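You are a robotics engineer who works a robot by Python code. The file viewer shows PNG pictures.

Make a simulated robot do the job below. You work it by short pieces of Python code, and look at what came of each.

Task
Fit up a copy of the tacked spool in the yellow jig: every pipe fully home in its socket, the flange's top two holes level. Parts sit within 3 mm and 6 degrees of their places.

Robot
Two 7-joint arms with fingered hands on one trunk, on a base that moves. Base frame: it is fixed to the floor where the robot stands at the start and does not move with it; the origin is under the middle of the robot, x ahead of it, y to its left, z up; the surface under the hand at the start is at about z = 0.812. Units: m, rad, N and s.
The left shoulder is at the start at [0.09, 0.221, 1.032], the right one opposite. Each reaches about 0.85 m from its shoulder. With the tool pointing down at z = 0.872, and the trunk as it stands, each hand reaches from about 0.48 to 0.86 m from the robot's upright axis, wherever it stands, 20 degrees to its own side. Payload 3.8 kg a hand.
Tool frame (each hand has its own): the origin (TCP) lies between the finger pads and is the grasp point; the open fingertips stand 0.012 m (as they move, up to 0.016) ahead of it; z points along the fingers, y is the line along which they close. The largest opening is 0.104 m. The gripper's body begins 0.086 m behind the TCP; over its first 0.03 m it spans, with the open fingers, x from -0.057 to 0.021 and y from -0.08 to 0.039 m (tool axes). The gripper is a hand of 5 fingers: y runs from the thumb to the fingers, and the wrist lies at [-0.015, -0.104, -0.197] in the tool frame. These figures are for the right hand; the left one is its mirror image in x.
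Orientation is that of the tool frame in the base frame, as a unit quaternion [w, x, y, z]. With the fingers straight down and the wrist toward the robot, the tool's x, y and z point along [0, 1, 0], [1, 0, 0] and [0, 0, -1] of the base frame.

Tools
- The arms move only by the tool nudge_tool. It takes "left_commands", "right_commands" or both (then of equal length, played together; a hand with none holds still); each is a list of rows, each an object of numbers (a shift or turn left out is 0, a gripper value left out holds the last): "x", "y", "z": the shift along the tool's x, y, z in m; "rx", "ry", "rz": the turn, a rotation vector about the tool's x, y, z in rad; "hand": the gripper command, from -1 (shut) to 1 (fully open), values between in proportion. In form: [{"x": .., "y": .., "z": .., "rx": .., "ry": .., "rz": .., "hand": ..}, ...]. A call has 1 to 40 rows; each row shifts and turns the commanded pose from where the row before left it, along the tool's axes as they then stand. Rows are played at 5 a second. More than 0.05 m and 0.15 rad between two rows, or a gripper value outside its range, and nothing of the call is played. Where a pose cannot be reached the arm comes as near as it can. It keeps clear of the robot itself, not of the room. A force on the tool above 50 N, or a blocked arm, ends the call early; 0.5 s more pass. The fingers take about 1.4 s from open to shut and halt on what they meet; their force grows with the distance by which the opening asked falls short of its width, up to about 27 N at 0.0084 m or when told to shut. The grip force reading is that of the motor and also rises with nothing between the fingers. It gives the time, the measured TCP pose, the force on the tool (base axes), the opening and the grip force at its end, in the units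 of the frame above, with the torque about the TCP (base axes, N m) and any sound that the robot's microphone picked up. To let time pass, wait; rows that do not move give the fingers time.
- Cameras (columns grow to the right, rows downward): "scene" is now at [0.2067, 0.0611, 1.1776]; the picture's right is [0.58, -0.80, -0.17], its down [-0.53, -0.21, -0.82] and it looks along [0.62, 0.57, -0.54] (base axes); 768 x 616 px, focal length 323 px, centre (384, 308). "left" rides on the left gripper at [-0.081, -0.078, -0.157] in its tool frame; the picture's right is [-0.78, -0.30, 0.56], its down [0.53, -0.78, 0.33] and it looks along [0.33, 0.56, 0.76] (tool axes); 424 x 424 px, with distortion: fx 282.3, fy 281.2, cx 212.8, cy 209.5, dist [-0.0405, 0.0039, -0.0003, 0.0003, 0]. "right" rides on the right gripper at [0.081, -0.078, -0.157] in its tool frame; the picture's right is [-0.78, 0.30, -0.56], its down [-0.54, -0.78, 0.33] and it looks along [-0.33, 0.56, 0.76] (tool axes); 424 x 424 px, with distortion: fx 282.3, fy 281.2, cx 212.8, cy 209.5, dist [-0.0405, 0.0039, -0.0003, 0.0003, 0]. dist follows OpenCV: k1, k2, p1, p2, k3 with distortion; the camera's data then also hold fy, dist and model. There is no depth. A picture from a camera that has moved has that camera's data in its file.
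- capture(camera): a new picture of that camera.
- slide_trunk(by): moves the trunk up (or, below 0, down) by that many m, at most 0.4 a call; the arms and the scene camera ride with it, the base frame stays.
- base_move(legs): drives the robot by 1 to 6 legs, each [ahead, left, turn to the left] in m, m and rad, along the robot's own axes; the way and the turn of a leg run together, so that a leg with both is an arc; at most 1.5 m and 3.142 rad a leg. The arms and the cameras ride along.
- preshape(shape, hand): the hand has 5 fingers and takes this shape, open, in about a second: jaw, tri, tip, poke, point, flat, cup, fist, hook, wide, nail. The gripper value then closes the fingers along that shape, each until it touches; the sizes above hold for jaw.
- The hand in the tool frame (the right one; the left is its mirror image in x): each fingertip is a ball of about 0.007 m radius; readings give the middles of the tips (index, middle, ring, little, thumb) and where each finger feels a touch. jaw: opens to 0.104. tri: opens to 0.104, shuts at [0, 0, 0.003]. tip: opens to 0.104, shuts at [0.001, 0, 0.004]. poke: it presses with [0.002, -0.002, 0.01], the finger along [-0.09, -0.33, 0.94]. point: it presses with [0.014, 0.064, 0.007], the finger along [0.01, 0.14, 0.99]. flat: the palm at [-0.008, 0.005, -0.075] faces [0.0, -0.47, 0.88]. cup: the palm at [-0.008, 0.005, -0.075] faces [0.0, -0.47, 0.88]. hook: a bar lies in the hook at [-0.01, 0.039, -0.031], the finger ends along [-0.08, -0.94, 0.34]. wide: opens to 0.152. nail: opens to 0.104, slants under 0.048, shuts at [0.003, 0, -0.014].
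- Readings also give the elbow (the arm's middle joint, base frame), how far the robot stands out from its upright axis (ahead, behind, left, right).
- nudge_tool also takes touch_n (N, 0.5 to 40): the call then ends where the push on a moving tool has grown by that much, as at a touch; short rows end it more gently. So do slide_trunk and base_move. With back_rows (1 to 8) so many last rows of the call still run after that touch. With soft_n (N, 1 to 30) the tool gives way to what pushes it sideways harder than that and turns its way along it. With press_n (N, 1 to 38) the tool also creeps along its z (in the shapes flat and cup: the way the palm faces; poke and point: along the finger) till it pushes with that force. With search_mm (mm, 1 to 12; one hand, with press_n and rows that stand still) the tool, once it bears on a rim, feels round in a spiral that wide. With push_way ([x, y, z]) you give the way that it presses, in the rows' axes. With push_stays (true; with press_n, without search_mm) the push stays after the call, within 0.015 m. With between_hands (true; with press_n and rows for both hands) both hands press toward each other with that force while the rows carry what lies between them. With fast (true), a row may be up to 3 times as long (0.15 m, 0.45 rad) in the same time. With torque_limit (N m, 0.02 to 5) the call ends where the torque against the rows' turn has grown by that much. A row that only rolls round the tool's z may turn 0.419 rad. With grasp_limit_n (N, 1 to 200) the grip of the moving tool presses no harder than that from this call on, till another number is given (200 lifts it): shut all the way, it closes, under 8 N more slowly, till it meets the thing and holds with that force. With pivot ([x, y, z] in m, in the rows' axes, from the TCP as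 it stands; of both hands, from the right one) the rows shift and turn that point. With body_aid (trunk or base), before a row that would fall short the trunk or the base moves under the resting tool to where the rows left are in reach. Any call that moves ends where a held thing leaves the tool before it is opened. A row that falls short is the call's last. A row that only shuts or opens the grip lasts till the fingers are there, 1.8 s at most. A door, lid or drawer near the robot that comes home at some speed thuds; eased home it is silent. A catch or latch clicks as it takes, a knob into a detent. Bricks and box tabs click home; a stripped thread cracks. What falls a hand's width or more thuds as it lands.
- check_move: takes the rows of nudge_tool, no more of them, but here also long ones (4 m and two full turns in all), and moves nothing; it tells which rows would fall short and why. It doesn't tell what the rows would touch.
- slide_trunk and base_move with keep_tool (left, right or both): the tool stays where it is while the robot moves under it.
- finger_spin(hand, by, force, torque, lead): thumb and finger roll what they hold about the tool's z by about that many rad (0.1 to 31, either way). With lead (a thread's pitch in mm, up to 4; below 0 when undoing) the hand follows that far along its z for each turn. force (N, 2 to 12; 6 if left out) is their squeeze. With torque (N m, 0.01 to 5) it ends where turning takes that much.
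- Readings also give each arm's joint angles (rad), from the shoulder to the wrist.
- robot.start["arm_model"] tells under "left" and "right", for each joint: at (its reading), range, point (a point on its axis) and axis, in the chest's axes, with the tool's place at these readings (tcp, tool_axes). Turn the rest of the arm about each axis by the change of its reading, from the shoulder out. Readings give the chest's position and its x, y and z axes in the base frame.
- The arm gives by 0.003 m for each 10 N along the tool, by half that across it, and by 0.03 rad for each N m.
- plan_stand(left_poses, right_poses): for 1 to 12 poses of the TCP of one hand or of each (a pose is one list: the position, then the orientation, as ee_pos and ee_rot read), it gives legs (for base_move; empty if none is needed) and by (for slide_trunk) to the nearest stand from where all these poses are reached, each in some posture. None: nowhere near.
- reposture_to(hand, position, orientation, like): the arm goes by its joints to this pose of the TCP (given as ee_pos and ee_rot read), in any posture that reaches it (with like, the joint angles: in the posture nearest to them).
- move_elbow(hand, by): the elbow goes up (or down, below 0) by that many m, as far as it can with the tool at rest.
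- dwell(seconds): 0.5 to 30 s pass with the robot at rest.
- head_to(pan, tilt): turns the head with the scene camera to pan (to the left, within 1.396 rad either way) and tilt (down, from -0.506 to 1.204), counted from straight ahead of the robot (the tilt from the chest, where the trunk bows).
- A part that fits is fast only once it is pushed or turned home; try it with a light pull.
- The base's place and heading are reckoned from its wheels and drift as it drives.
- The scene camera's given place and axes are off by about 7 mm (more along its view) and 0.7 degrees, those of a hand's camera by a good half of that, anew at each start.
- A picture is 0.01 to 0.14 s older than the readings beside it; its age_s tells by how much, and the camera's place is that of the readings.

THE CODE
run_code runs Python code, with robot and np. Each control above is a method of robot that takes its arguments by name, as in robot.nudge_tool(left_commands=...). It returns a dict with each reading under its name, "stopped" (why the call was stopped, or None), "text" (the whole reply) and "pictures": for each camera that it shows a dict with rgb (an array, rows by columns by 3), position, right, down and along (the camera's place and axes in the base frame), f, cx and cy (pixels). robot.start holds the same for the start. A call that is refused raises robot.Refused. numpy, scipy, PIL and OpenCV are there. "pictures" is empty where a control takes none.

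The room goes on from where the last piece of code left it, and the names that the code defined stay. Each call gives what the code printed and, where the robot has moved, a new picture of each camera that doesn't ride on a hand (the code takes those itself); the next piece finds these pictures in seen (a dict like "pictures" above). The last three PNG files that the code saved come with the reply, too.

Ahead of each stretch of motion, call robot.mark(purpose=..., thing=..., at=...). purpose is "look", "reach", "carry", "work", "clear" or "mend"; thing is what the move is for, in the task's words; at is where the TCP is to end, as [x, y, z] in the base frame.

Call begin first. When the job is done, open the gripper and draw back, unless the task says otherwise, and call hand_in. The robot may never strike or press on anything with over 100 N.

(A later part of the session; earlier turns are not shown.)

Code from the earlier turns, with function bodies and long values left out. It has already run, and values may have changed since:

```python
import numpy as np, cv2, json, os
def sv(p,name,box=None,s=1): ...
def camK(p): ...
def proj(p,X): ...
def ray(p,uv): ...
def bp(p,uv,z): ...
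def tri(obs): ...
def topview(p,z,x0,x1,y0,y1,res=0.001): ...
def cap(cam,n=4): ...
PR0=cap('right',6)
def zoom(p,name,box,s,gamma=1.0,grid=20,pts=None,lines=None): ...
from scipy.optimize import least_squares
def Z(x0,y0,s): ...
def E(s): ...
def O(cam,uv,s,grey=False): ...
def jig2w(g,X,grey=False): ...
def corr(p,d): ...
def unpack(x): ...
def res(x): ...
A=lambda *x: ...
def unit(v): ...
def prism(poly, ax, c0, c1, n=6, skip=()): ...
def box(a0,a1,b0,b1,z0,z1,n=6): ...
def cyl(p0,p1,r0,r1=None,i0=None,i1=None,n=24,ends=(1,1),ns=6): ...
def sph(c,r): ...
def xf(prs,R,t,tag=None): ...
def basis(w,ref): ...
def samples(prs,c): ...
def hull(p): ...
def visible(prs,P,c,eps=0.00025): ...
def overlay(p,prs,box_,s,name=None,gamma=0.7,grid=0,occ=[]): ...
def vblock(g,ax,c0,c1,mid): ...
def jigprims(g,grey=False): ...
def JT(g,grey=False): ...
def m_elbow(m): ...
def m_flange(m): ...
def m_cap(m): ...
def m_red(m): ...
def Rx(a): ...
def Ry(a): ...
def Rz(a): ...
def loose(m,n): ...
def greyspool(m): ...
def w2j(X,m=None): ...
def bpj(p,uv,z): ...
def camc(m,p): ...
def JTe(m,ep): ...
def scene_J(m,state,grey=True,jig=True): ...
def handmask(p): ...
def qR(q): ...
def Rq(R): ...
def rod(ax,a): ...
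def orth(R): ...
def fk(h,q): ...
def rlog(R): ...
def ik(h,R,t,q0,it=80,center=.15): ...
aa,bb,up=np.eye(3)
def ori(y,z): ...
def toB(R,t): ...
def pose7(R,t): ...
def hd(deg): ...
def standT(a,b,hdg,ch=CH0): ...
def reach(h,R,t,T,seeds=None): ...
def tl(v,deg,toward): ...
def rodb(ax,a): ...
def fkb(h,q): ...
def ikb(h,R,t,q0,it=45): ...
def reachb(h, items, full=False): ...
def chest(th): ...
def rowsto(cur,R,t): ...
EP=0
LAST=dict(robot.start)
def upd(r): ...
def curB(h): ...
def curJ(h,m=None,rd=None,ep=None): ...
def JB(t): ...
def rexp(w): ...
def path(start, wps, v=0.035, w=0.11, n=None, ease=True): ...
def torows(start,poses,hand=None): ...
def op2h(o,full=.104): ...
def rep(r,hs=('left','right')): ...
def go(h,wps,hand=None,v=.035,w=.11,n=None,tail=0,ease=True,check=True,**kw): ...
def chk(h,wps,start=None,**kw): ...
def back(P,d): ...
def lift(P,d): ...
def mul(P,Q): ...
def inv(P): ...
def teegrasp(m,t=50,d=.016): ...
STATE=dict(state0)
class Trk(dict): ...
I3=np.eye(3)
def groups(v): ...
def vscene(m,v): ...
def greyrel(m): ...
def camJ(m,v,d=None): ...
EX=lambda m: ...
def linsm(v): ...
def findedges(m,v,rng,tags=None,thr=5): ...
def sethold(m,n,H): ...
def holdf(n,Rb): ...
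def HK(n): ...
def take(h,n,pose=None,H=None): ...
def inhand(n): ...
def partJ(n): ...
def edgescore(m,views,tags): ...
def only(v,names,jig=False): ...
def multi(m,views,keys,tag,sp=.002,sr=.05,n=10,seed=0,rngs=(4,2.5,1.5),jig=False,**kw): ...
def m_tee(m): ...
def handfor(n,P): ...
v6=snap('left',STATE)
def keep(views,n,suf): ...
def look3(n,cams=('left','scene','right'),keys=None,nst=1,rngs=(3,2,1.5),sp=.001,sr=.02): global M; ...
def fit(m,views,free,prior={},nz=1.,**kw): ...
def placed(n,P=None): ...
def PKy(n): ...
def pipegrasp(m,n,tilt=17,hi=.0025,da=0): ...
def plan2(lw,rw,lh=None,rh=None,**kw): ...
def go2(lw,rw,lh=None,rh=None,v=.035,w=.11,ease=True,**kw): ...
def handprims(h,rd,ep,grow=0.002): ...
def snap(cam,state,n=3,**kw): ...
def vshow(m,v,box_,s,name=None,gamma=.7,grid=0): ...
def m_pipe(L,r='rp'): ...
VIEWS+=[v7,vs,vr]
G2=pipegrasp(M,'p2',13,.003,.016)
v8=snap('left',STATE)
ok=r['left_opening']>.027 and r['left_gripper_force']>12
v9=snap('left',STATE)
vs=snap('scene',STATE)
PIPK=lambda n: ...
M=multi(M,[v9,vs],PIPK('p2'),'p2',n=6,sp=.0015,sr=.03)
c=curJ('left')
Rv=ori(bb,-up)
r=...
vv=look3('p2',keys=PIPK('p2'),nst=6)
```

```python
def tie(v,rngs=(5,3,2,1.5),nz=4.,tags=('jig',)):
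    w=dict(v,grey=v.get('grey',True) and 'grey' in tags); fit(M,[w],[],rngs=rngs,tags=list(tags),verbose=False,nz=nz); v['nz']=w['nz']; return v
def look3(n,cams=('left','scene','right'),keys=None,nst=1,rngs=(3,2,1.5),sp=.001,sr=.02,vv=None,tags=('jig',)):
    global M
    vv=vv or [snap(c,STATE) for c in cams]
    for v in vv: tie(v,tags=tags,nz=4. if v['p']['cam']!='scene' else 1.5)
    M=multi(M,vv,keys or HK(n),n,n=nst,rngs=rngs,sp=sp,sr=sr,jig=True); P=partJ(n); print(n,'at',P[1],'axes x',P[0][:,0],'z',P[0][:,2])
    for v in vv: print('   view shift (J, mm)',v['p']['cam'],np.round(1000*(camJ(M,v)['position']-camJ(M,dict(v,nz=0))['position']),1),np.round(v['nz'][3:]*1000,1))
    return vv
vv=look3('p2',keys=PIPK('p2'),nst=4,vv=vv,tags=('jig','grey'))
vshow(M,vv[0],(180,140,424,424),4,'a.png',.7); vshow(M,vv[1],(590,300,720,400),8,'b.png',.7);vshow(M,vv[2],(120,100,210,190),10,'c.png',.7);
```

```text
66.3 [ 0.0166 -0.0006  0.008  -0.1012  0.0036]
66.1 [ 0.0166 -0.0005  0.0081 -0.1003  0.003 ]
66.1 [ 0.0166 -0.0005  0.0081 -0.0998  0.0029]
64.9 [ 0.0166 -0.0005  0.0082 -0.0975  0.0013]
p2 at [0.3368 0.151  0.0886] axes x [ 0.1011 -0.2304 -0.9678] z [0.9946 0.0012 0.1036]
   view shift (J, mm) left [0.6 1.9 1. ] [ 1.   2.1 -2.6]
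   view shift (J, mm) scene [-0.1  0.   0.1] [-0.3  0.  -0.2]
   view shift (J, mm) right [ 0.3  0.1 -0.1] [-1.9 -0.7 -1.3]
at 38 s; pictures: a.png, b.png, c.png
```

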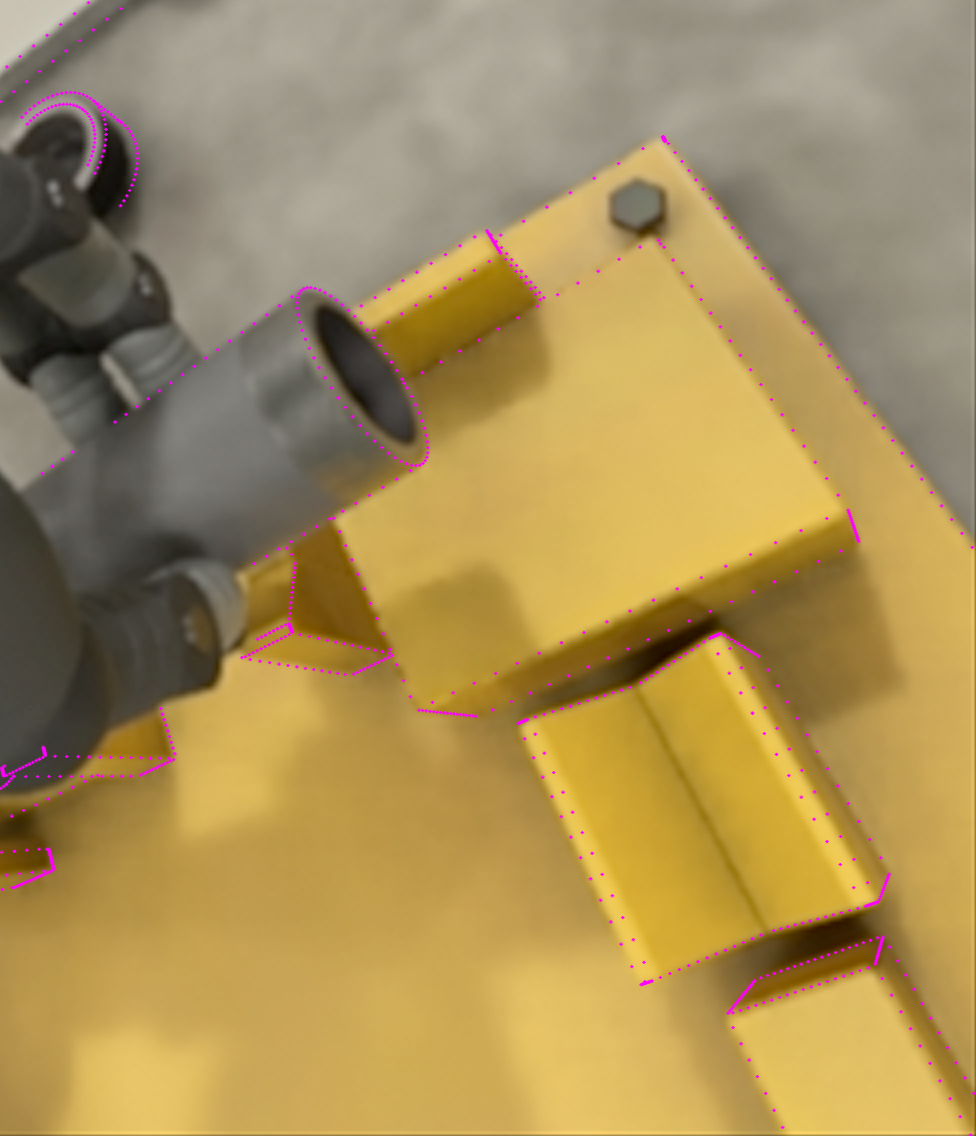

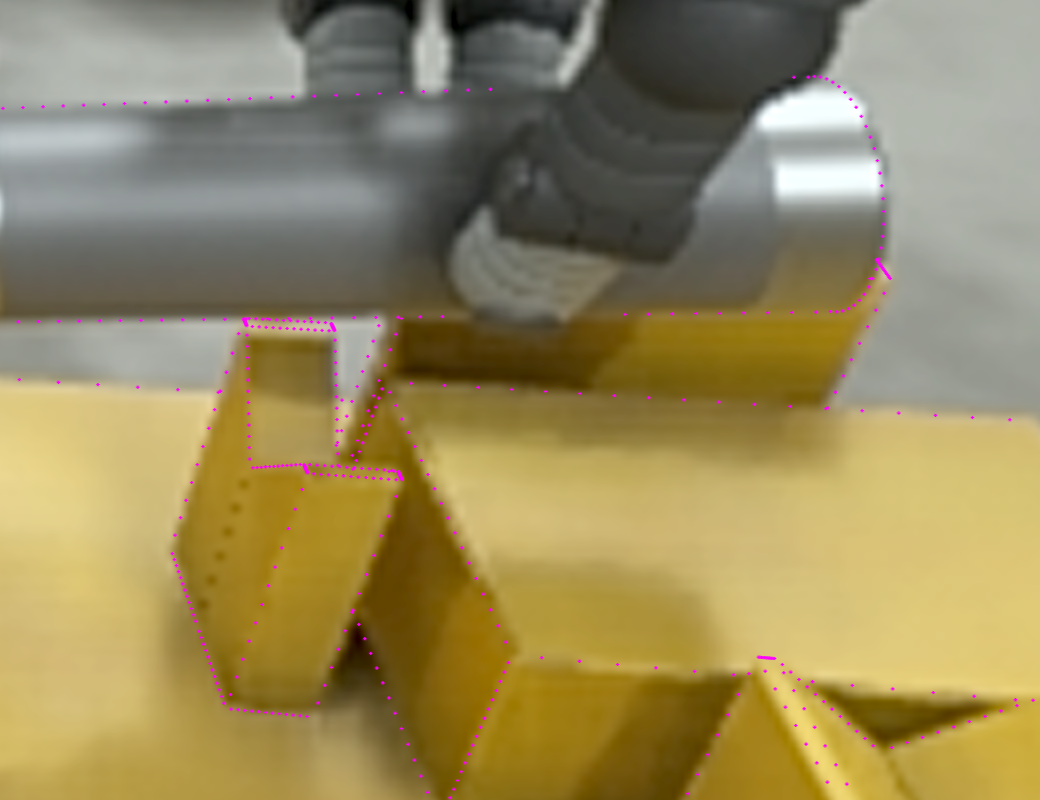

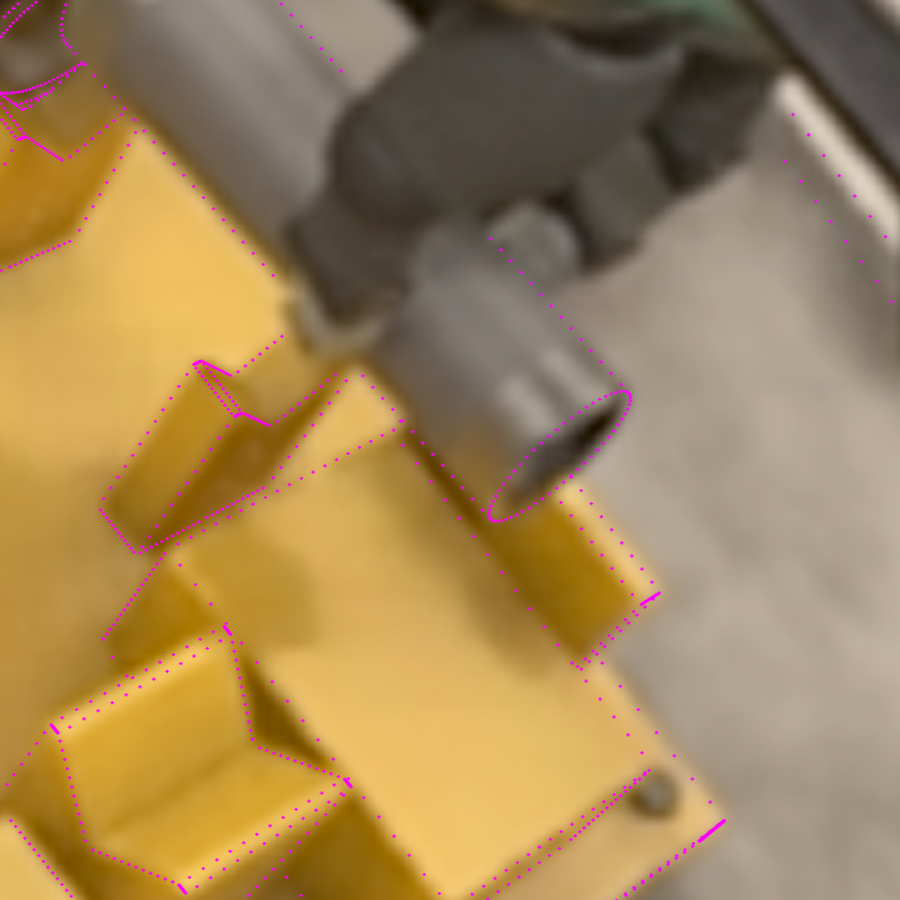

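```python
def jigdist(X):
    out=[]
    for x in np.atleast_2d(X):
        best=9
        for p in jigprims(M)[:-1]:
            V=p['V']; H=hull(p); d=(H[:,:3]@x+H[:,3]).max()
            if d<.03 and d>0:
                from scipy.optimize import nnls
                w,_=nnls(np.vstack([V.T,np.ones(len(V))*10]),np.r_[x,10]); d=np.linalg.norm(V.T@w-x)
            best=min(best,d)
        out.append(best)
    return np.array(out)
def tips(P,h='left'): return np.array(LAST[h+'_fingertips'])@P[0].T+P[1]
c=curJ('left'); Pp=partJ('p2'); Lp=M['L2']
ax_at=Pp[1]+Pp[0][:,2]*((c[1]-Pp[1])@Pp[0][:,2]); print('axis under TCP',ax_at,'to left end',(ax_at-Pp[1])@Pp[0][:,2]+Lp/2)
dl=(ax_at-Pp[1])@Pp[0][:,2]+Lp/2; Rr=Rx(np.radians(17))
def handat(a_end,zax): return (Rr@c[0],A(a_end+dl,M['bc'],zax)+Rr@(c[1]-ax_at))
for ae,zz in((.2765,.0675),(.2765,.063),(.273,.062),(.270,.0605),(.26,.06)): print(ae,zz,np.round(1000*jigdist(tips(handat(ae,zz)))[[0,1,4]],1))
r=go('left',[handat(.277,.075),handat(.2765,.0635)],v=.005,w=.06,touch_n=4)
vv=look3('p2',keys=PIPK('p2'),nst=4,tags=('jig','grey'),rngs=(5,3,2,1.5))
vshow(M,vv[1],(500,280,720,410),5.5,'b.png',.7);vshow(M,vv[2],(80,50,210,190),7,'c.png',.7);
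```

```text
axis under TCP [0.354  0.151  0.0904] to left end 0.07503413717583582
0.2765 0.0675 [13.2 22.1 13.4]
0.2765 0.063 [ 9.1 18.5  9.2]
0.273 0.062 [ 9.  17.5  8. ]
0.27 0.0605 [ 9.6 16.   6.7]
0.26 0.06 [14.7 18.6  6.7]
left t=40.2 J [0.351  0.1479 0.0713] y [-0.001  0.958  0.287] z [-0.001  0.287 -0.958] F [ 0.7 -0.2 -2.5] M [ 0.03 -0.02  0.01] open 0.0229 grip 26.9 q [ 1.8   0.39 -1.48  1.83  0.6  -1.77  1.62]
   left_touch : [[-0.0101, 0.0158, 0.0048], [0.0082, 0.0161, 0.0045], None, None, [-0.0004, -0.0173, 0.0033]]
   left joints allow a turn about the tool's z of : [4.189, -1.571]
34.6 [ 0.0167 -0.001   0.0071 -0.0624 -0.0024]
34.4 [ 0.0167 -0.001   0.007  -0.0636 -0.0029]
34.4 [ 0.0167 -0.001   0.007  -0.0651 -0.0024]
34.4 [ 0.0167 -0.0011  0.007  -0.0646 -0.0024]
p2 at [0.3343 0.149  0.0642] axes x [ 0.0617  0.0614 -0.9962] z [ 0.9981 -0.0092  0.0612]
   view shift (J, mm) left [-0.3  1.   2.1] [-0.5  2.6  1. ]
   view shift (J, mm) scene [-0.2  0.   0. ] [-0.1  0.2 -0.1]
   view shift (J, mm) right [0.2 0.9 0.1] [-1.3  0.  -0.3]
at 40 s; pictures: scene, b.png, c.png
```

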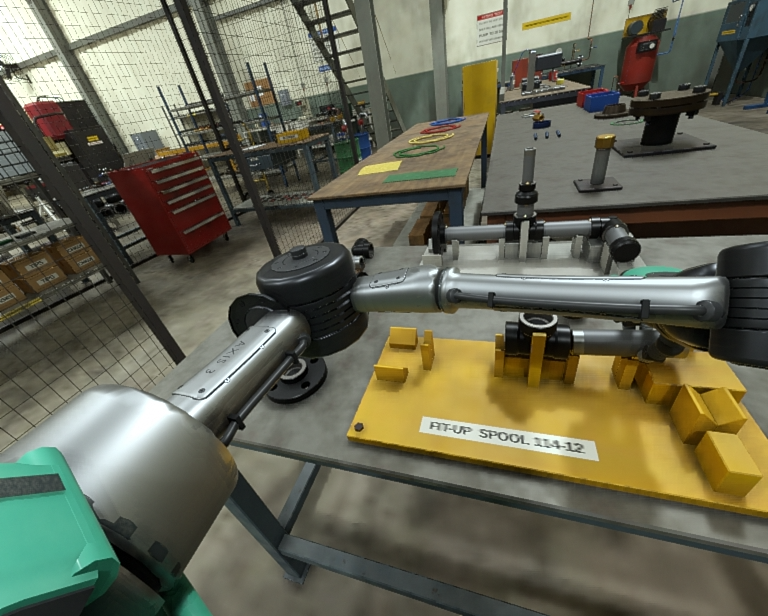

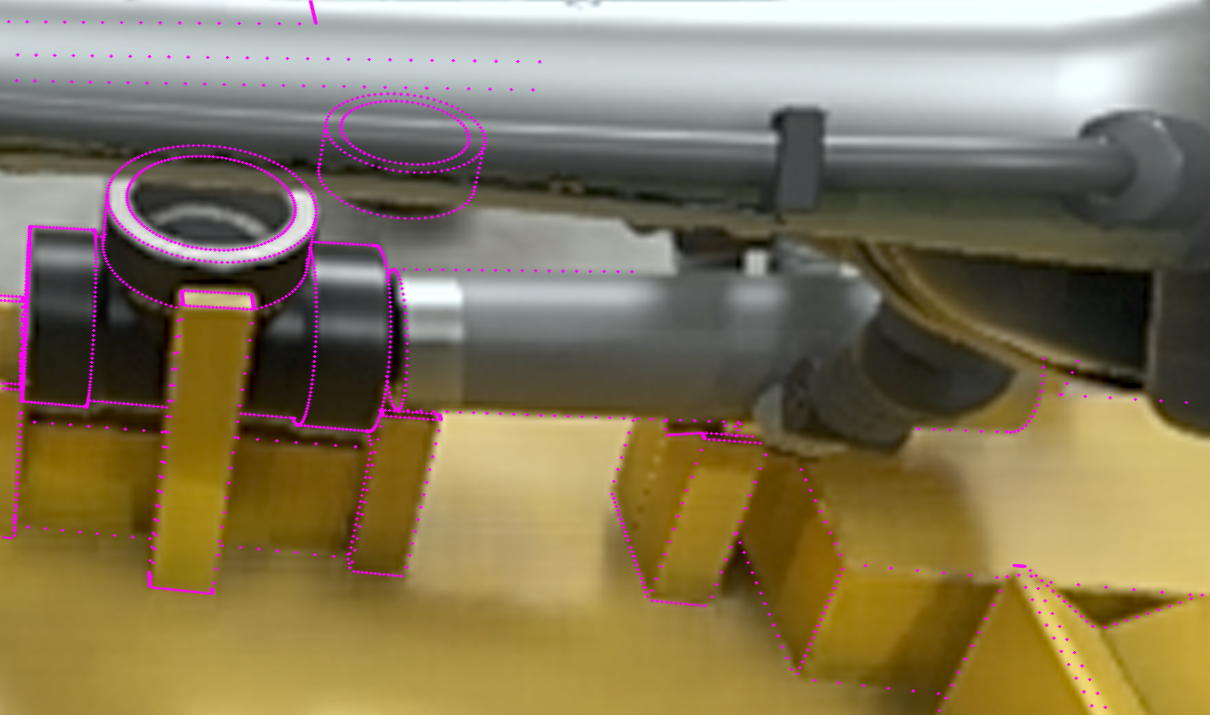

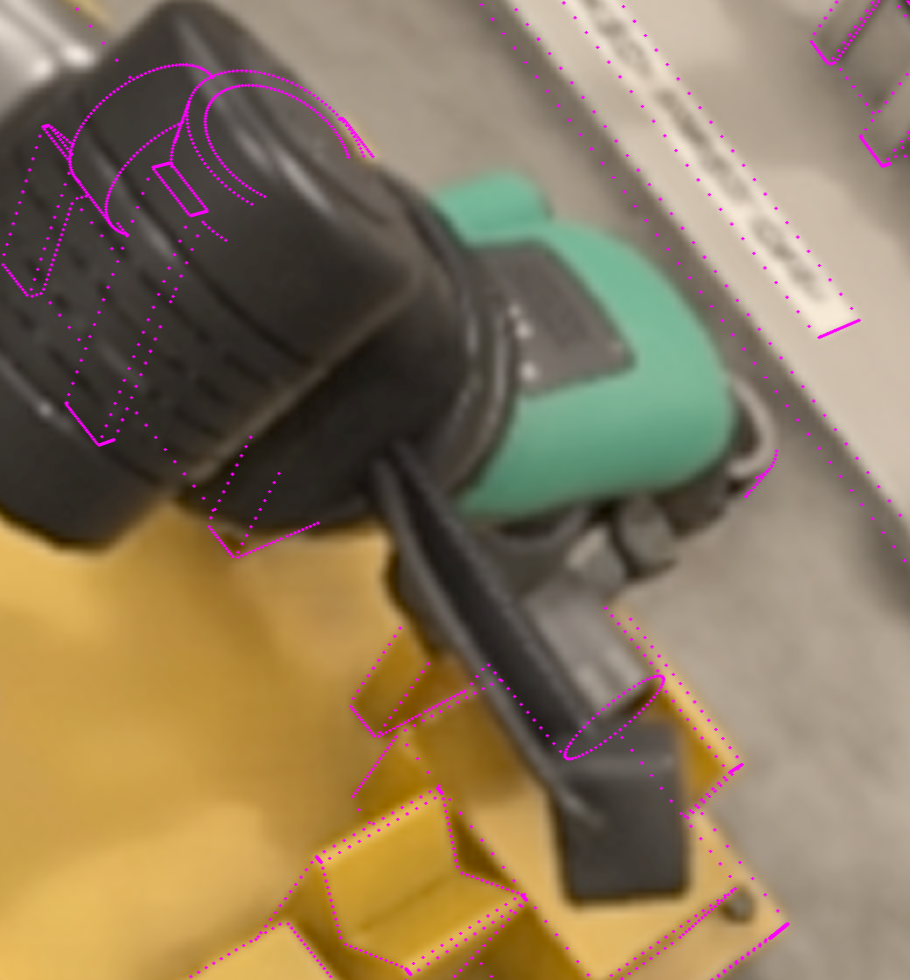

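```python
robot.mark(purpose='work',thing='pipe into the tee, right socket',at=JB([.333,.148,.067]))
c=curJ('left')
r=go('left',[(c[0],c[1]+A(-.0045,.0007,-.003)),(c[0],c[1]+A(-.009,.0007,-.004)),(c[0],c[1]+A(-.026,.0007,-.004))],v=.002,touch_n=10,ease=False)
M['p2_hry']=-.02
vv=look3('p2',keys=PIPK('p2'),nst=4,tags=('jig','grey'),rngs=(5,3,2,1.5),cams=('left','scene'))
vshow(M,vv[1],(490,300,690,400),6,'b.png',.7);vshow(M,vv[0],(100,140,424,424),3,'c.png',.7);
```

```text
STOPPED stopped in row 14 (left hand): the force on the tool changed by as much as was asked; the commanded pose now lies on the row's line, as far along as the tool got
left t=43.7 J [0.3312 0.1487 0.067 ] y [0.007 0.957 0.289] z [ 0.     0.289 -0.957] F [ 5.1  0.9 -0.7] M [ 0.04  0.02 -0.08] open 0.0222 grip 26.6 q [ 1.8   0.47 -1.49  1.9   0.6  -1.75  1.62]
   left_touch : [[-0.0097, 0.0163, 0.0051], [0.0075, 0.0162, 0.0043], None, None, [-0.0026, -0.0164, 0.0044]]
   left joints allow a turn about the tool's z of : [4.189, -1.571]
   stopped in row 14 (left hand) : the force on the tool changed by as much as was asked; the commanded pose now lies on the row's line, as far along as the tool got
24.1 [ 0.0152 -0.0011  0.0065 -0.008   0.0044]
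23.2 [ 0.0153 -0.001   0.0071 -0.0131  0.0013]
23.0 [ 0.0153 -0.0009  0.0072 -0.0134  0.002 ]
17.3 [ 0.0186 -0.003   0.0038  0.1307 -0.0734]
p2 at [0.316  0.1496 0.0605] axes x [ 0.0069  0.0643 -0.9979] z [ 0.9999 -0.009   0.0064]
   view shift (J, mm) left [-0.7  0.5  2.4] [-1.1  4.7 -1. ]
   view shift (J, mm) scene [-0.2  0.1  0.1] [-0.4  0.2 -0.1]
at 44 s; pictures: scene, b.png, c.png
```

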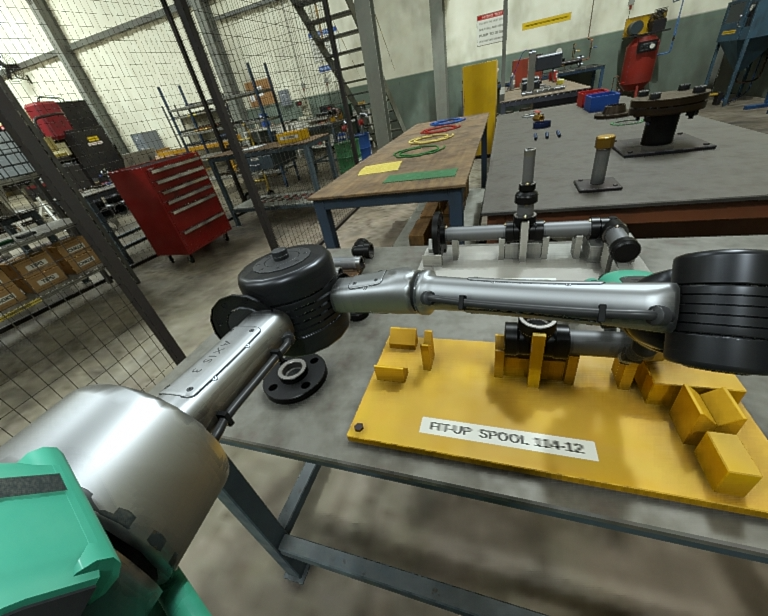

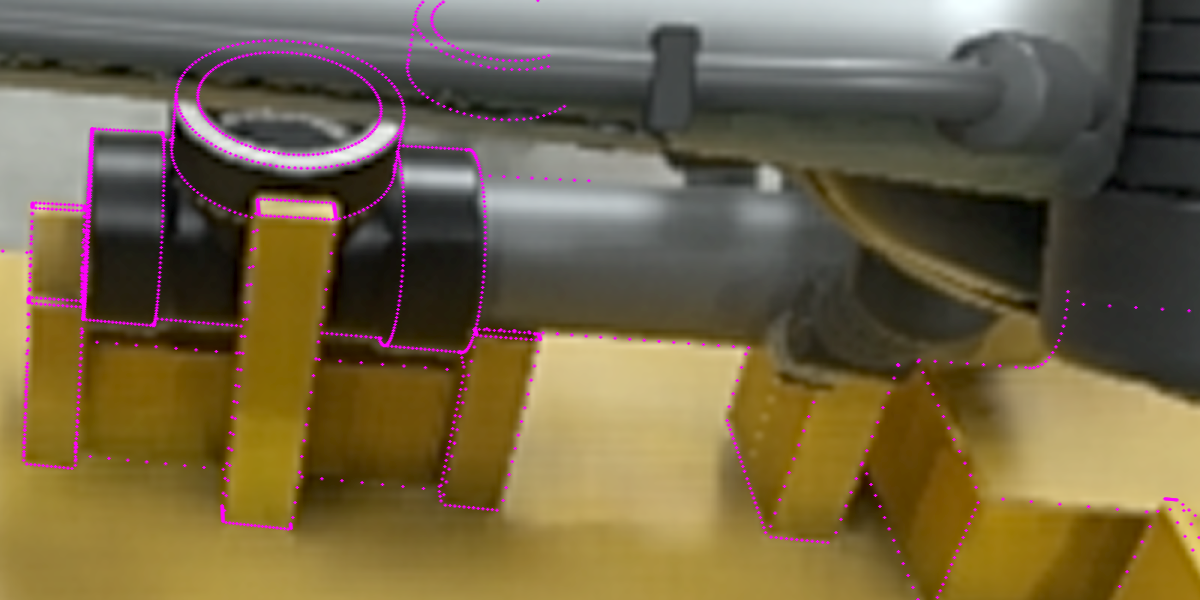

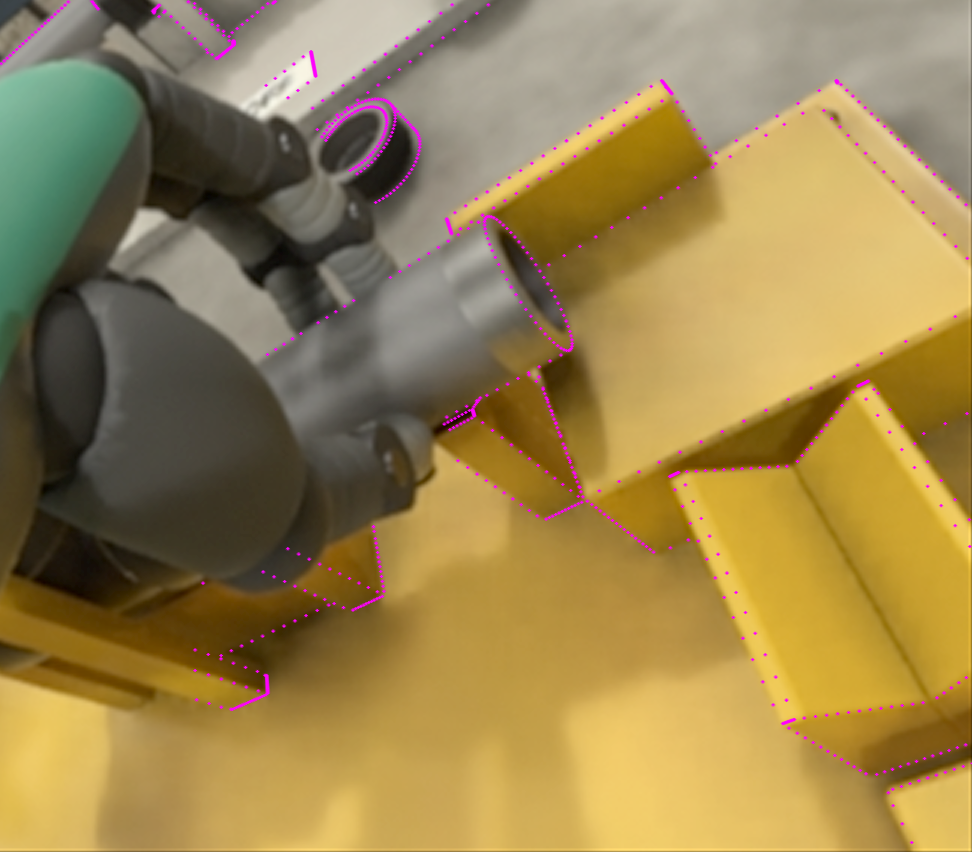

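```python
placed('p2')
zoom(v6['p'],'a.png',(290,150,424,424),5,.7)
zoom(PR0,'b.png',(0,300,260,424),5,.7)
zoom(VIEWS[-1]['p'],'c.png',(0,150,260,424),4,.7)
```

```text
at 44 s; pictures: a.png, b.png, c.png
```

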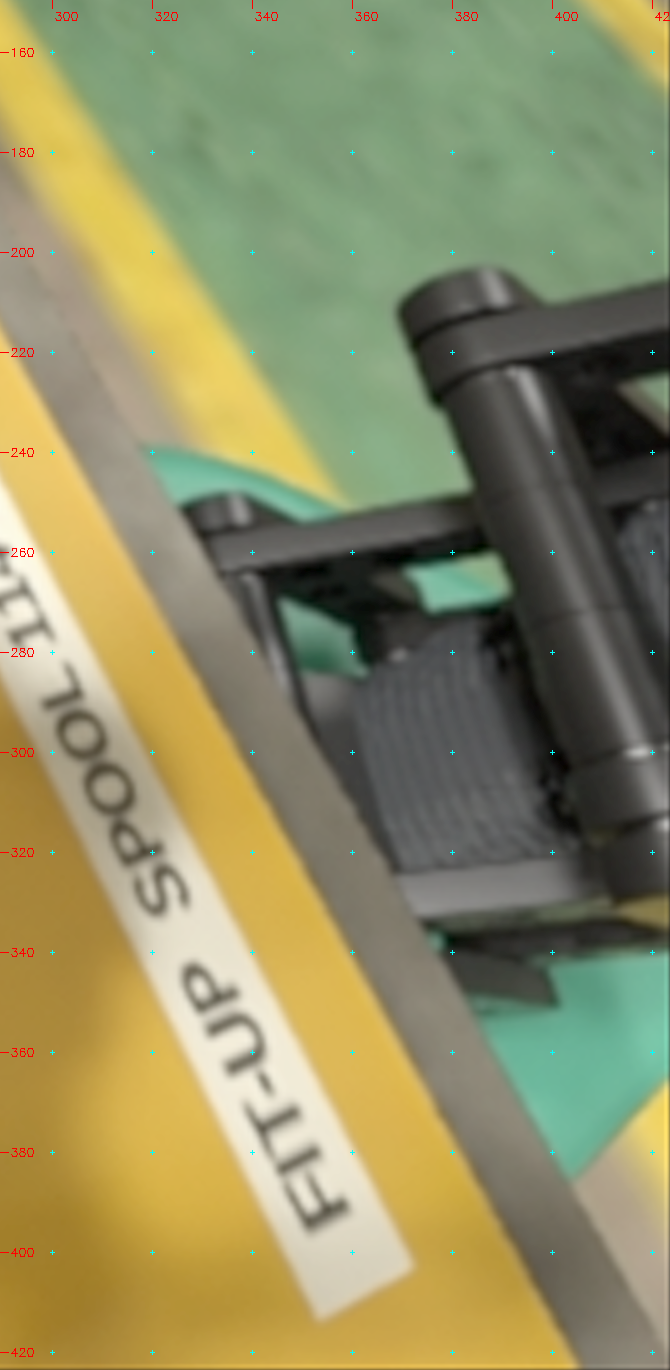

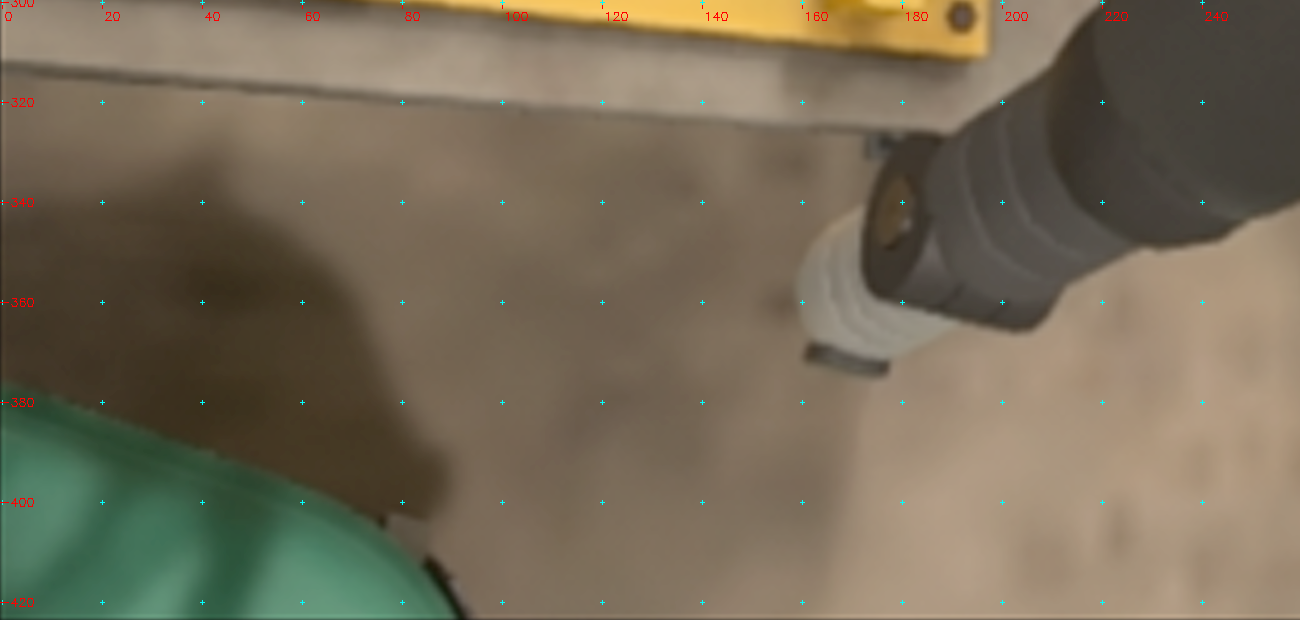

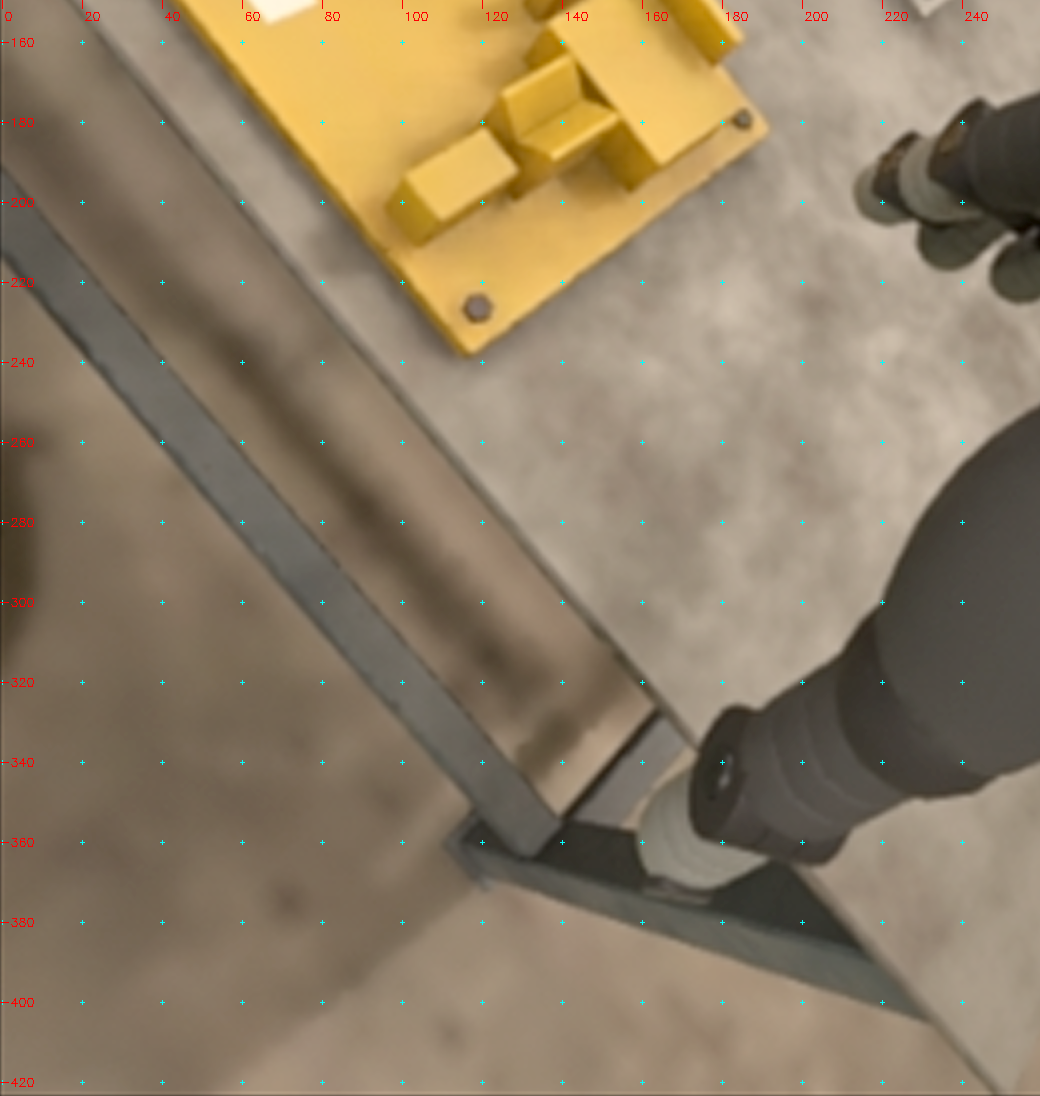

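```python
q=camc(M,v6['p'])
def sym(u1,u2):
    f=lambda x:np.r_[proj(q,A(x[0],-x[1],x[2]))-u1,proj(q,A(x[0],x[1],x[2]))-u2]
    s=least_squares(f,[.1,.1,.6]); return s.x,s.cost
print('upper knee',sym((383,207),(421,328)))
print('lower knee',[bp(q,(333,250),z) for z in(.3,.4,.5)])
for z in(.2,.3): print('base outline',[np.round(bp(q,u,z),3) for u in((320,238),(340,242),(360,252),(405,386),(423,366))],[np.round(bp(camc(M,PR0),u,z),3) for u in((0,375),(60,396),(78,405),(92,423))])
qs=camJ(M,VIEWS[0]); qr=camJ(M,VIEWS[-1])
print('right foot',bp(qr,(112,361),-M['zp']),bp(qr,(121,372),-M['zp']))
def line_a(obs):
    A_=[];b_=[]
    for q,u in obs:
        c,v=ray(q,u); n=A(v[2],-v[1]);n/=np.linalg.norm(n); A_.append(n);b_.append(n@c[1:])
    return np.linalg.lstsq(np.array(A_),np.array(b_),rcond=None)[0]
print('stretcher front edge b,z',line_a([(qs,(420,590)),(qr,(60,284))]),[bp(qr,(60,284),z-M['zp']) for z in(.13,.18,.23)])
def elbgrasp(P,tilt=20,hdg=0,b=-.031,dz=.002):
    # in the elbow's own frame: fingers across the leg that points to -y
    y=hd(hdg); x=np.cross(y,-up); R=ori(y,tl(-up,tilt,-x)); return mul(P,(R,A(0,b,dz)-.0035*R[:,2]))
ELB=(I3,A(.399,M['bc'],.06))
stands=[(.1,-.3,50),(.1,-.32,50),(.05,-.32,50),(.1,-.32,40),(.05,-.34,40),(.0,-.32,45),(.1,-.3,60),(.15,-.3,55),(.15,-.32,45)]
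print(stands)
def scan(PO,stands):
    for n,(h,(R,t)) in PO.items(): print('%-20s'%n,' '.join('%7.2f'%x for x in reachb(h,[(R,t,standT(*s)) for s in stands])[0]))
PO={}
for t_ in(0,15,30):
    PO['elbow pick %d'%t_]=('left',elbgrasp(loose(M,'elbow'),t_)); PO['elbow place %d'%t_]=('left',elbgrasp((I3,A(.415,.15,.06)),t_))
PO['p3 pick']=('left',pipegrasp(M,'p3',13)); PO['p3 place']=('left',(ori(aa,-up),A(.399,.065,.065)))
PO['cap pick']=('left',(ori(aa,tl(-up,45,bb)),A(.31,.316,0))); PO['cap pick2']=('left',(ori(hd(45),tl(-up,45,hd(135))),A(.31,.316,0))); PO['cap place']=('left',(ori(aa,tl(-up,45,-bb)),A(.399,.03,.062)))
PO['p1 pick']=('left',pipegrasp(M,'p1',0)); PO['p1 place']=('left',(Rv,A(.12,.15,.065)))
PO['p4 pick']=('left',(ori(hd(80),-up),A(-.346,.249,.03)));PO['red pick']=('left',(ori(hd(60),-up),A(-.09,.28,.02)));PO['p5 place']=('left',(ori(hd(30),-up),A(.235,.15,.24)))
scan(PO,stands)
```

```text
upper knee (array([0.1594, 0.1242, 0.6577]), np.float64(19.7872314305478))
lower knee [array([ 0.0614, -0.1966,  0.3   ]), array([ 0.1272, -0.1467,  0.4   ]), array([ 0.193 , -0.0968,  0.5   ])]
base outline [array([ 0.038, -0.297,  0.2  ]), array([-0.044, -0.283,  0.2  ]), array([-0.118, -0.243,  0.2  ]), array([-0.128,  0.213,  0.2  ]), array([-0.217,  0.16 ,  0.2  ])] [array([0.229, 0.097, 0.2  ]), array([ 0.229, -0.09 ,  0.2  ]), array([ 0.222, -0.155,  0.2  ]), array([ 0.188, -0.223,  0.2  ])]
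base outline [array([ 0.099, -0.241,  0.3  ]), array([ 0.026, -0.229,  0.3  ]), array([-0.04 , -0.193,  0.3  ]), array([-0.049,  0.213,  0.3  ]), array([-0.128,  0.166,  0.3  ])] [array([0.24 , 0.101, 0.3  ]), array([ 0.24, -0.07,  0.3 ]), array([ 0.233, -0.129,  0.3  ]), array([ 0.203, -0.191,  0.3  ])]
right foot [ 0.8189 -0.0199 -0.8117] [ 0.8779 -0.0223 -0.8117]
stretcher front edge b,z [-0.0581 -0.3267] [array([ 0.4488,  0.0009, -0.6817]), array([ 0.4498, -0.0074, -0.6317]), array([ 0.4509, -0.0157, -0.5817])]
[(0.1, -0.3, 50), (0.1, -0.32, 50), (0.05, -0.32, 50), (0.1, -0.32, 40), (0.05, -0.34, 40), (0.0, -0.32, 45), (0.1, -0.3, 60), (0.15, -0.3, 55), (0.15, -0.32, 45)]
elbow pick 0           -0.03   -0.04   -0.04   -0.04   -0.05   -0.03   -0.04   -0.04   -0.05
elbow place 0           0.53    0.58    0.68    0.42    0.63    0.68    0.69    0.45    0.34
elbow pick 15           0.68    0.28    0.41    0.53    0.16    0.59    0.32    0.44   -0.00
elbow place 15          0.66    0.70    0.69    0.55    0.69    0.70    0.70    0.59    0.49
elbow pick 30           0.74    0.81    0.71    0.93    0.88    0.71    0.67    0.77    0.90
elbow place 30          0.67    0.65    0.67    0.66    0.68    0.68    0.67    0.66    0.63
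p3 pick                 0.62    0.69    0.59    0.73    0.68    0.50    0.63    0.74    0.77
p3 place                0.37    0.40    0.58    0.25    0.45    0.66    0.53    0.28    0.17
cap pick                0.39    0.45    0.58    0.31    0.49    0.64    0.54    0.35    0.28
cap pick2               0.38    0.41    0.40    0.42    0.44    0.41    0.38    0.39    0.41
cap place               0.59    0.65    0.75    0.49    0.69    0.76    0.72    0.53    0.43
p1 pick                 0.80    0.83    0.76    0.84    0.87    0.68    0.88    0.83    0.84
p1 place               -0.08   -0.06   -0.03   -0.10   -0.05   -0.01   -0.04   -0.09   -0.11
p4 pick                 0.47    0.48    0.49    0.48    0.48    0.48    0.50    0.51    0.47
red pick                0.25    0.31    0.24    0.33    0.31    0.18    0.27    0.34    0.42
p5 place                0.28    0.33    0.43    0.23    0.36    0.43    0.40    0.26    0.22
at 44 s; pictures: none, as the robot has not moved
```

```python
print(LAST['stands out'],[bp(qs,u,-M['zp']) for u in((100,462),(183,365),(282,272),(0,560))])
def elbgrasp(P,tilt=30,hdg=12,dz=.001):
    y=hd(hdg); x=np.cross(y,-up); R=ori(y,tl(-up,tilt,-x)); return mul(P,(R,A(-.001,-.0315+.028*np.tan(np.radians(hdg)),dz)-.0035*R[:,2]))
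stands=[(.05,-.355,45),(.0,-.355,45),(.05,-.35,35),(.0,-.35,35),(-.05,-.35,35),(.05,-.35,25),(0,-.35,25),(.1,-.35,35)]
PO={}
for t_ in(20,25,30,35):
    PO['elbow pick %d'%t_]=('left',elbgrasp(loose(M,'elbow'),t_))
PO['elbow pre']=('left',lift(elbgrasp(loose(M,'elbow'),30),.06))
PO['elbow place']=('left',elbgrasp((I3,A(.415,.15,.06)),30));PO['elbow hover']=('left',elbgrasp((I3,A(.415,.15,.12)),30))
PO['p3 pick']=('left',pipegrasp(M,'p3',13)); PO['p3 place']=('left',(ori(aa,-up),A(.399,.065,.065)))
PO['cap pick']=('left',(ori(aa,tl(-up,45,bb)),A(.31,.316,0))); PO['cap place']=('left',(ori(aa,tl(-up,45,-bb)),A(.399,.03,.062)))
PO['p1 pick']=('left',pipegrasp(M,'p1',0)); PO['p1 place']=('left',(Rv,A(.12,.15,.065)))
print(stands);scan(PO,stands)
```

```text
[0.639, 0.316, 0.383, 0.556] [array([-1.5084,  0.1331, -0.8117]), array([-1.6247,  0.7436, -0.8117]), array([-1.6348,  1.9091, -0.8117]), array([-1.5081, -0.2499, -0.8117])]
[(0.05, -0.355, 45), (0.0, -0.355, 45), (0.05, -0.35, 35), (0.0, -0.35, 35), (-0.05, -0.35, 35), (0.05, -0.35, 25), (0, -0.35, 25), (0.1, -0.35, 35)]
elbow pick 20          -0.02   -0.02   -0.01   -0.00   -0.00   -0.01   -0.00   -0.01
elbow pick 25          -0.01   -0.01    0.44    0.50    0.49    0.43    0.55    0.18
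elbow pick 30           0.43    0.42    0.67    0.71    0.69    0.66    0.74    0.57
elbow pick 35           0.65    0.64    0.82    0.84    0.83    0.81    0.87    0.74
elbow pre               0.46    0.45    0.69    0.72    0.71    0.68    0.75    0.59
elbow place             0.74    0.73    0.73    0.76    0.74    0.60    0.74    0.60
elbow hover             0.68    0.68    0.69    0.69    0.68    0.62    0.72    0.62
p3 pick                 0.73    0.64    0.75    0.64    0.56    0.74    0.71    0.76
p3 place                0.57    0.67    0.39    0.56    0.65    0.25    0.41    0.24
cap pick                0.61    0.75    0.46    0.58    0.72    0.35    0.46    0.36
cap place               0.72    0.72    0.65    0.74    0.74    0.51    0.66    0.51
p1 pick                 0.88    0.77    0.86    0.86    0.64    0.83    0.84    0.86
p1 place               -0.02    0.06   -0.06   -0.03    0.05   -0.09   -0.06   -0.08
at 44 s; pictures: none, as the robot has not moved
```

```python
def basepose():
    x,y,th=LAST['robot x, y, heading']; R,t=JTe(M,EP); p=(A(x,y,0)-t)@R; return p[0],p[1],np.degrees(th+np.arctan2(R[0,1],R[0,0]))
def emu(P,st_):
    b=basepose(); T0=(Rz(np.radians(b[2])),A(b[0],b[1],0)); T1=(Rz(np.radians(st_[2])),A(st_[0],st_[1],0))
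    return mul(T0,mul(inv(T1),P))
print(basepose())
S2=(0.,-.35,35)
GE=elbgrasp(loose(M,'elbow'),28); PE=elbgrasp((I3,A(.416,.15,.06)),28)
c=curJ('left')
way=(ori(hd(150),tl(-up,18,bb)),A(-.12,.42,.17))
out=[lift(c,.07),(ori(hd(105),tl(-up,15,bb)),A(.05,.17,.19)),emu(way,S2)]; print(out[-1])
mid1=(ori(hd(130),tl(-up,18,hd(60))),A(-.05,.40,.17)); mid2=(ori(hd(65),tl(-up,22,hd(-20))),A(.2,.28,.19))
rest=[lift(GE,.07),GE,lift(GE,.08),mid1,mid2,lift(PE,.08),PE]
chk('left',out,v=.1,w=.3)
chk('left',out+[emu(p,S2) for p in rest],v=.1,w=.3);
```

```text
(np.float64(0.18015066174194902), np.float64(-0.43086395199056693), np.float64(71.32985781221798))
(array([[ 0.1061, -0.9774, -0.1831],
       [-0.9567, -0.1505,  0.249 ],
       [-0.2709,  0.1487, -0.9511]]), array([-0.3727,  0.1184,  0.17  ]))
11 every row is in reach
left fingertips at the last pose, as now bent (base frame): [[0.334, 0.721, 0.981], [0.318, 0.714, 0.976], [0.303, 0.668, 1.033], [0.292, 0.66, 1.034], [0.346, 0.682, 0.973]]
26 every row is in reach
left fingertips at the last pose, as now bent (base frame): [[0.623, 0.136, 0.876], [0.629, 0.15, 0.868], [0.624, 0.203, 0.921], [0.628, 0.216, 0.919], [0.588, 0.158, 0.873]]
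at 44 s; pictures: scene
```

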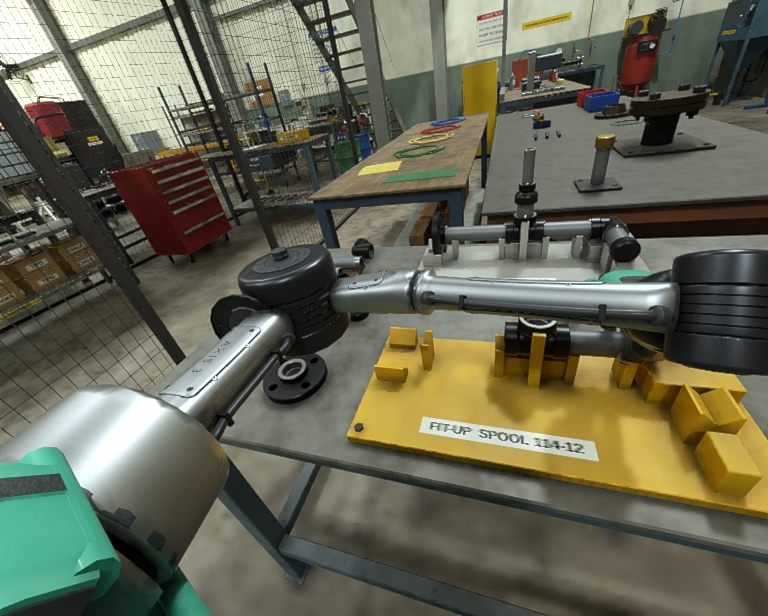

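```python
robot.mark(purpose='clear',thing='pipe in the tee',at=JB(out[0][1]))
r=upd(robot.nudge_tool(left_commands=[dict(hand=op2h(.048))])); rep(r,('left',))
c=curJ('left'); out[0]=lift(c,.07)
robot.mark(purpose='reach',thing='elbow',at=JB(GE[1]))
s=curJ('left'); rows=torows(s,path(s,out,v=.04,w=.12))
for i,x in enumerate(rows): x['hand']=float(np.interp(i,[4,len(rows)-3],[op2h(.048),op2h(.060)]))
cc=robot.check_move(left_commands=rows); assert 'short' not in cc['text'],cc['text']
r=upd(robot.nudge_tool(left_commands=rows)); rep(r,('left',)); print(w2j(r['left_elbow']),r['stands out'])
vs=snap('scene',STATE); vr=snap('right',STATE)
for v in(vs,vr): tie(v,tags=('jig','grey'),nz=2)
M=fit(M,[vs,vr],PKy('tee')+[k for k in PKy('p2') if not k.endswith('rx')],rngs=(2,1.5),tags=['tee','p2'],nz=.01)
vshow(M,vs,(480,280,720,410),5,'b.png',.7);vshow(M,vr,(70,40,210,190),7,'c.png',.7);
def twist(target):
    b=basepose(); th=np.radians(target[2]-b[2]); d=Rz(-np.radians(b[2]))@A(target[0]-b[0],target[1]-b[1],0)
    v=Rz(-th/2)@d*(1 if abs(th)<1e-6 else (th/2)/np.sin(th/2)); return [float(v[0]),float(v[1]),float(th)]
print(twist(S2))
```

```text
left t=46.3 J [0.3315 0.1483 0.0672] y [0.007 0.958 0.288] z [ 0.002  0.288 -0.958] F [0.6 0.4 1.1] M [0.   0.01 0.  ] open 0.0476 grip 0.2 q [ 1.8   0.47 -1.49  1.9   0.6  -1.75  1.62]
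   left_mean force : [0.3, -0.68, -0.48]
   right_mean force : [-0.09, 0.04, 0.17]
   left joints allow a turn about the tool's z of : [4.189, -1.571]
left t=51.6 J [-0.3747  0.1122  0.1685] y [-0.976 -0.16   0.148] z [-0.185  0.249 -0.951] F [ 0.9 -0.2  0.9] M [0.01 0.02 0.02] open 0.0597 grip 0.1 q [ 1.82  1.89 -1.2   1.82  0.79 -1.88  1.8 ]
   left joints allow a turn about the tool's z of : [3.142, -0.175]
[-0.2932 -0.2429  0.2295] [0.51, 0.316, 0.75, 0.555]
n [120, 64] median px 0.17 nuisance [0.0, 0.0]
teeP_hx=0.2339(0.2) teeP_hy=0.1508(0.4) teeP_hz=0.0602(0.4) teeP_hrx=0.0147(10.5) teeP_hry=0.0045(7.5) teeP_hrz=0.0164(11.4) p2P_hx=0.3164(0.4) p2P_hy=0.1509(1.0) p2P_hz=0.0592(1.0) p2P_hry=-0.0147(24.1) p2P_hrz=-0.0009(23.6)
[-0.04404750093296032, 0.19602768450424493, -0.6340756356045876]
at 52 s; pictures: scene, b.png, c.png
```

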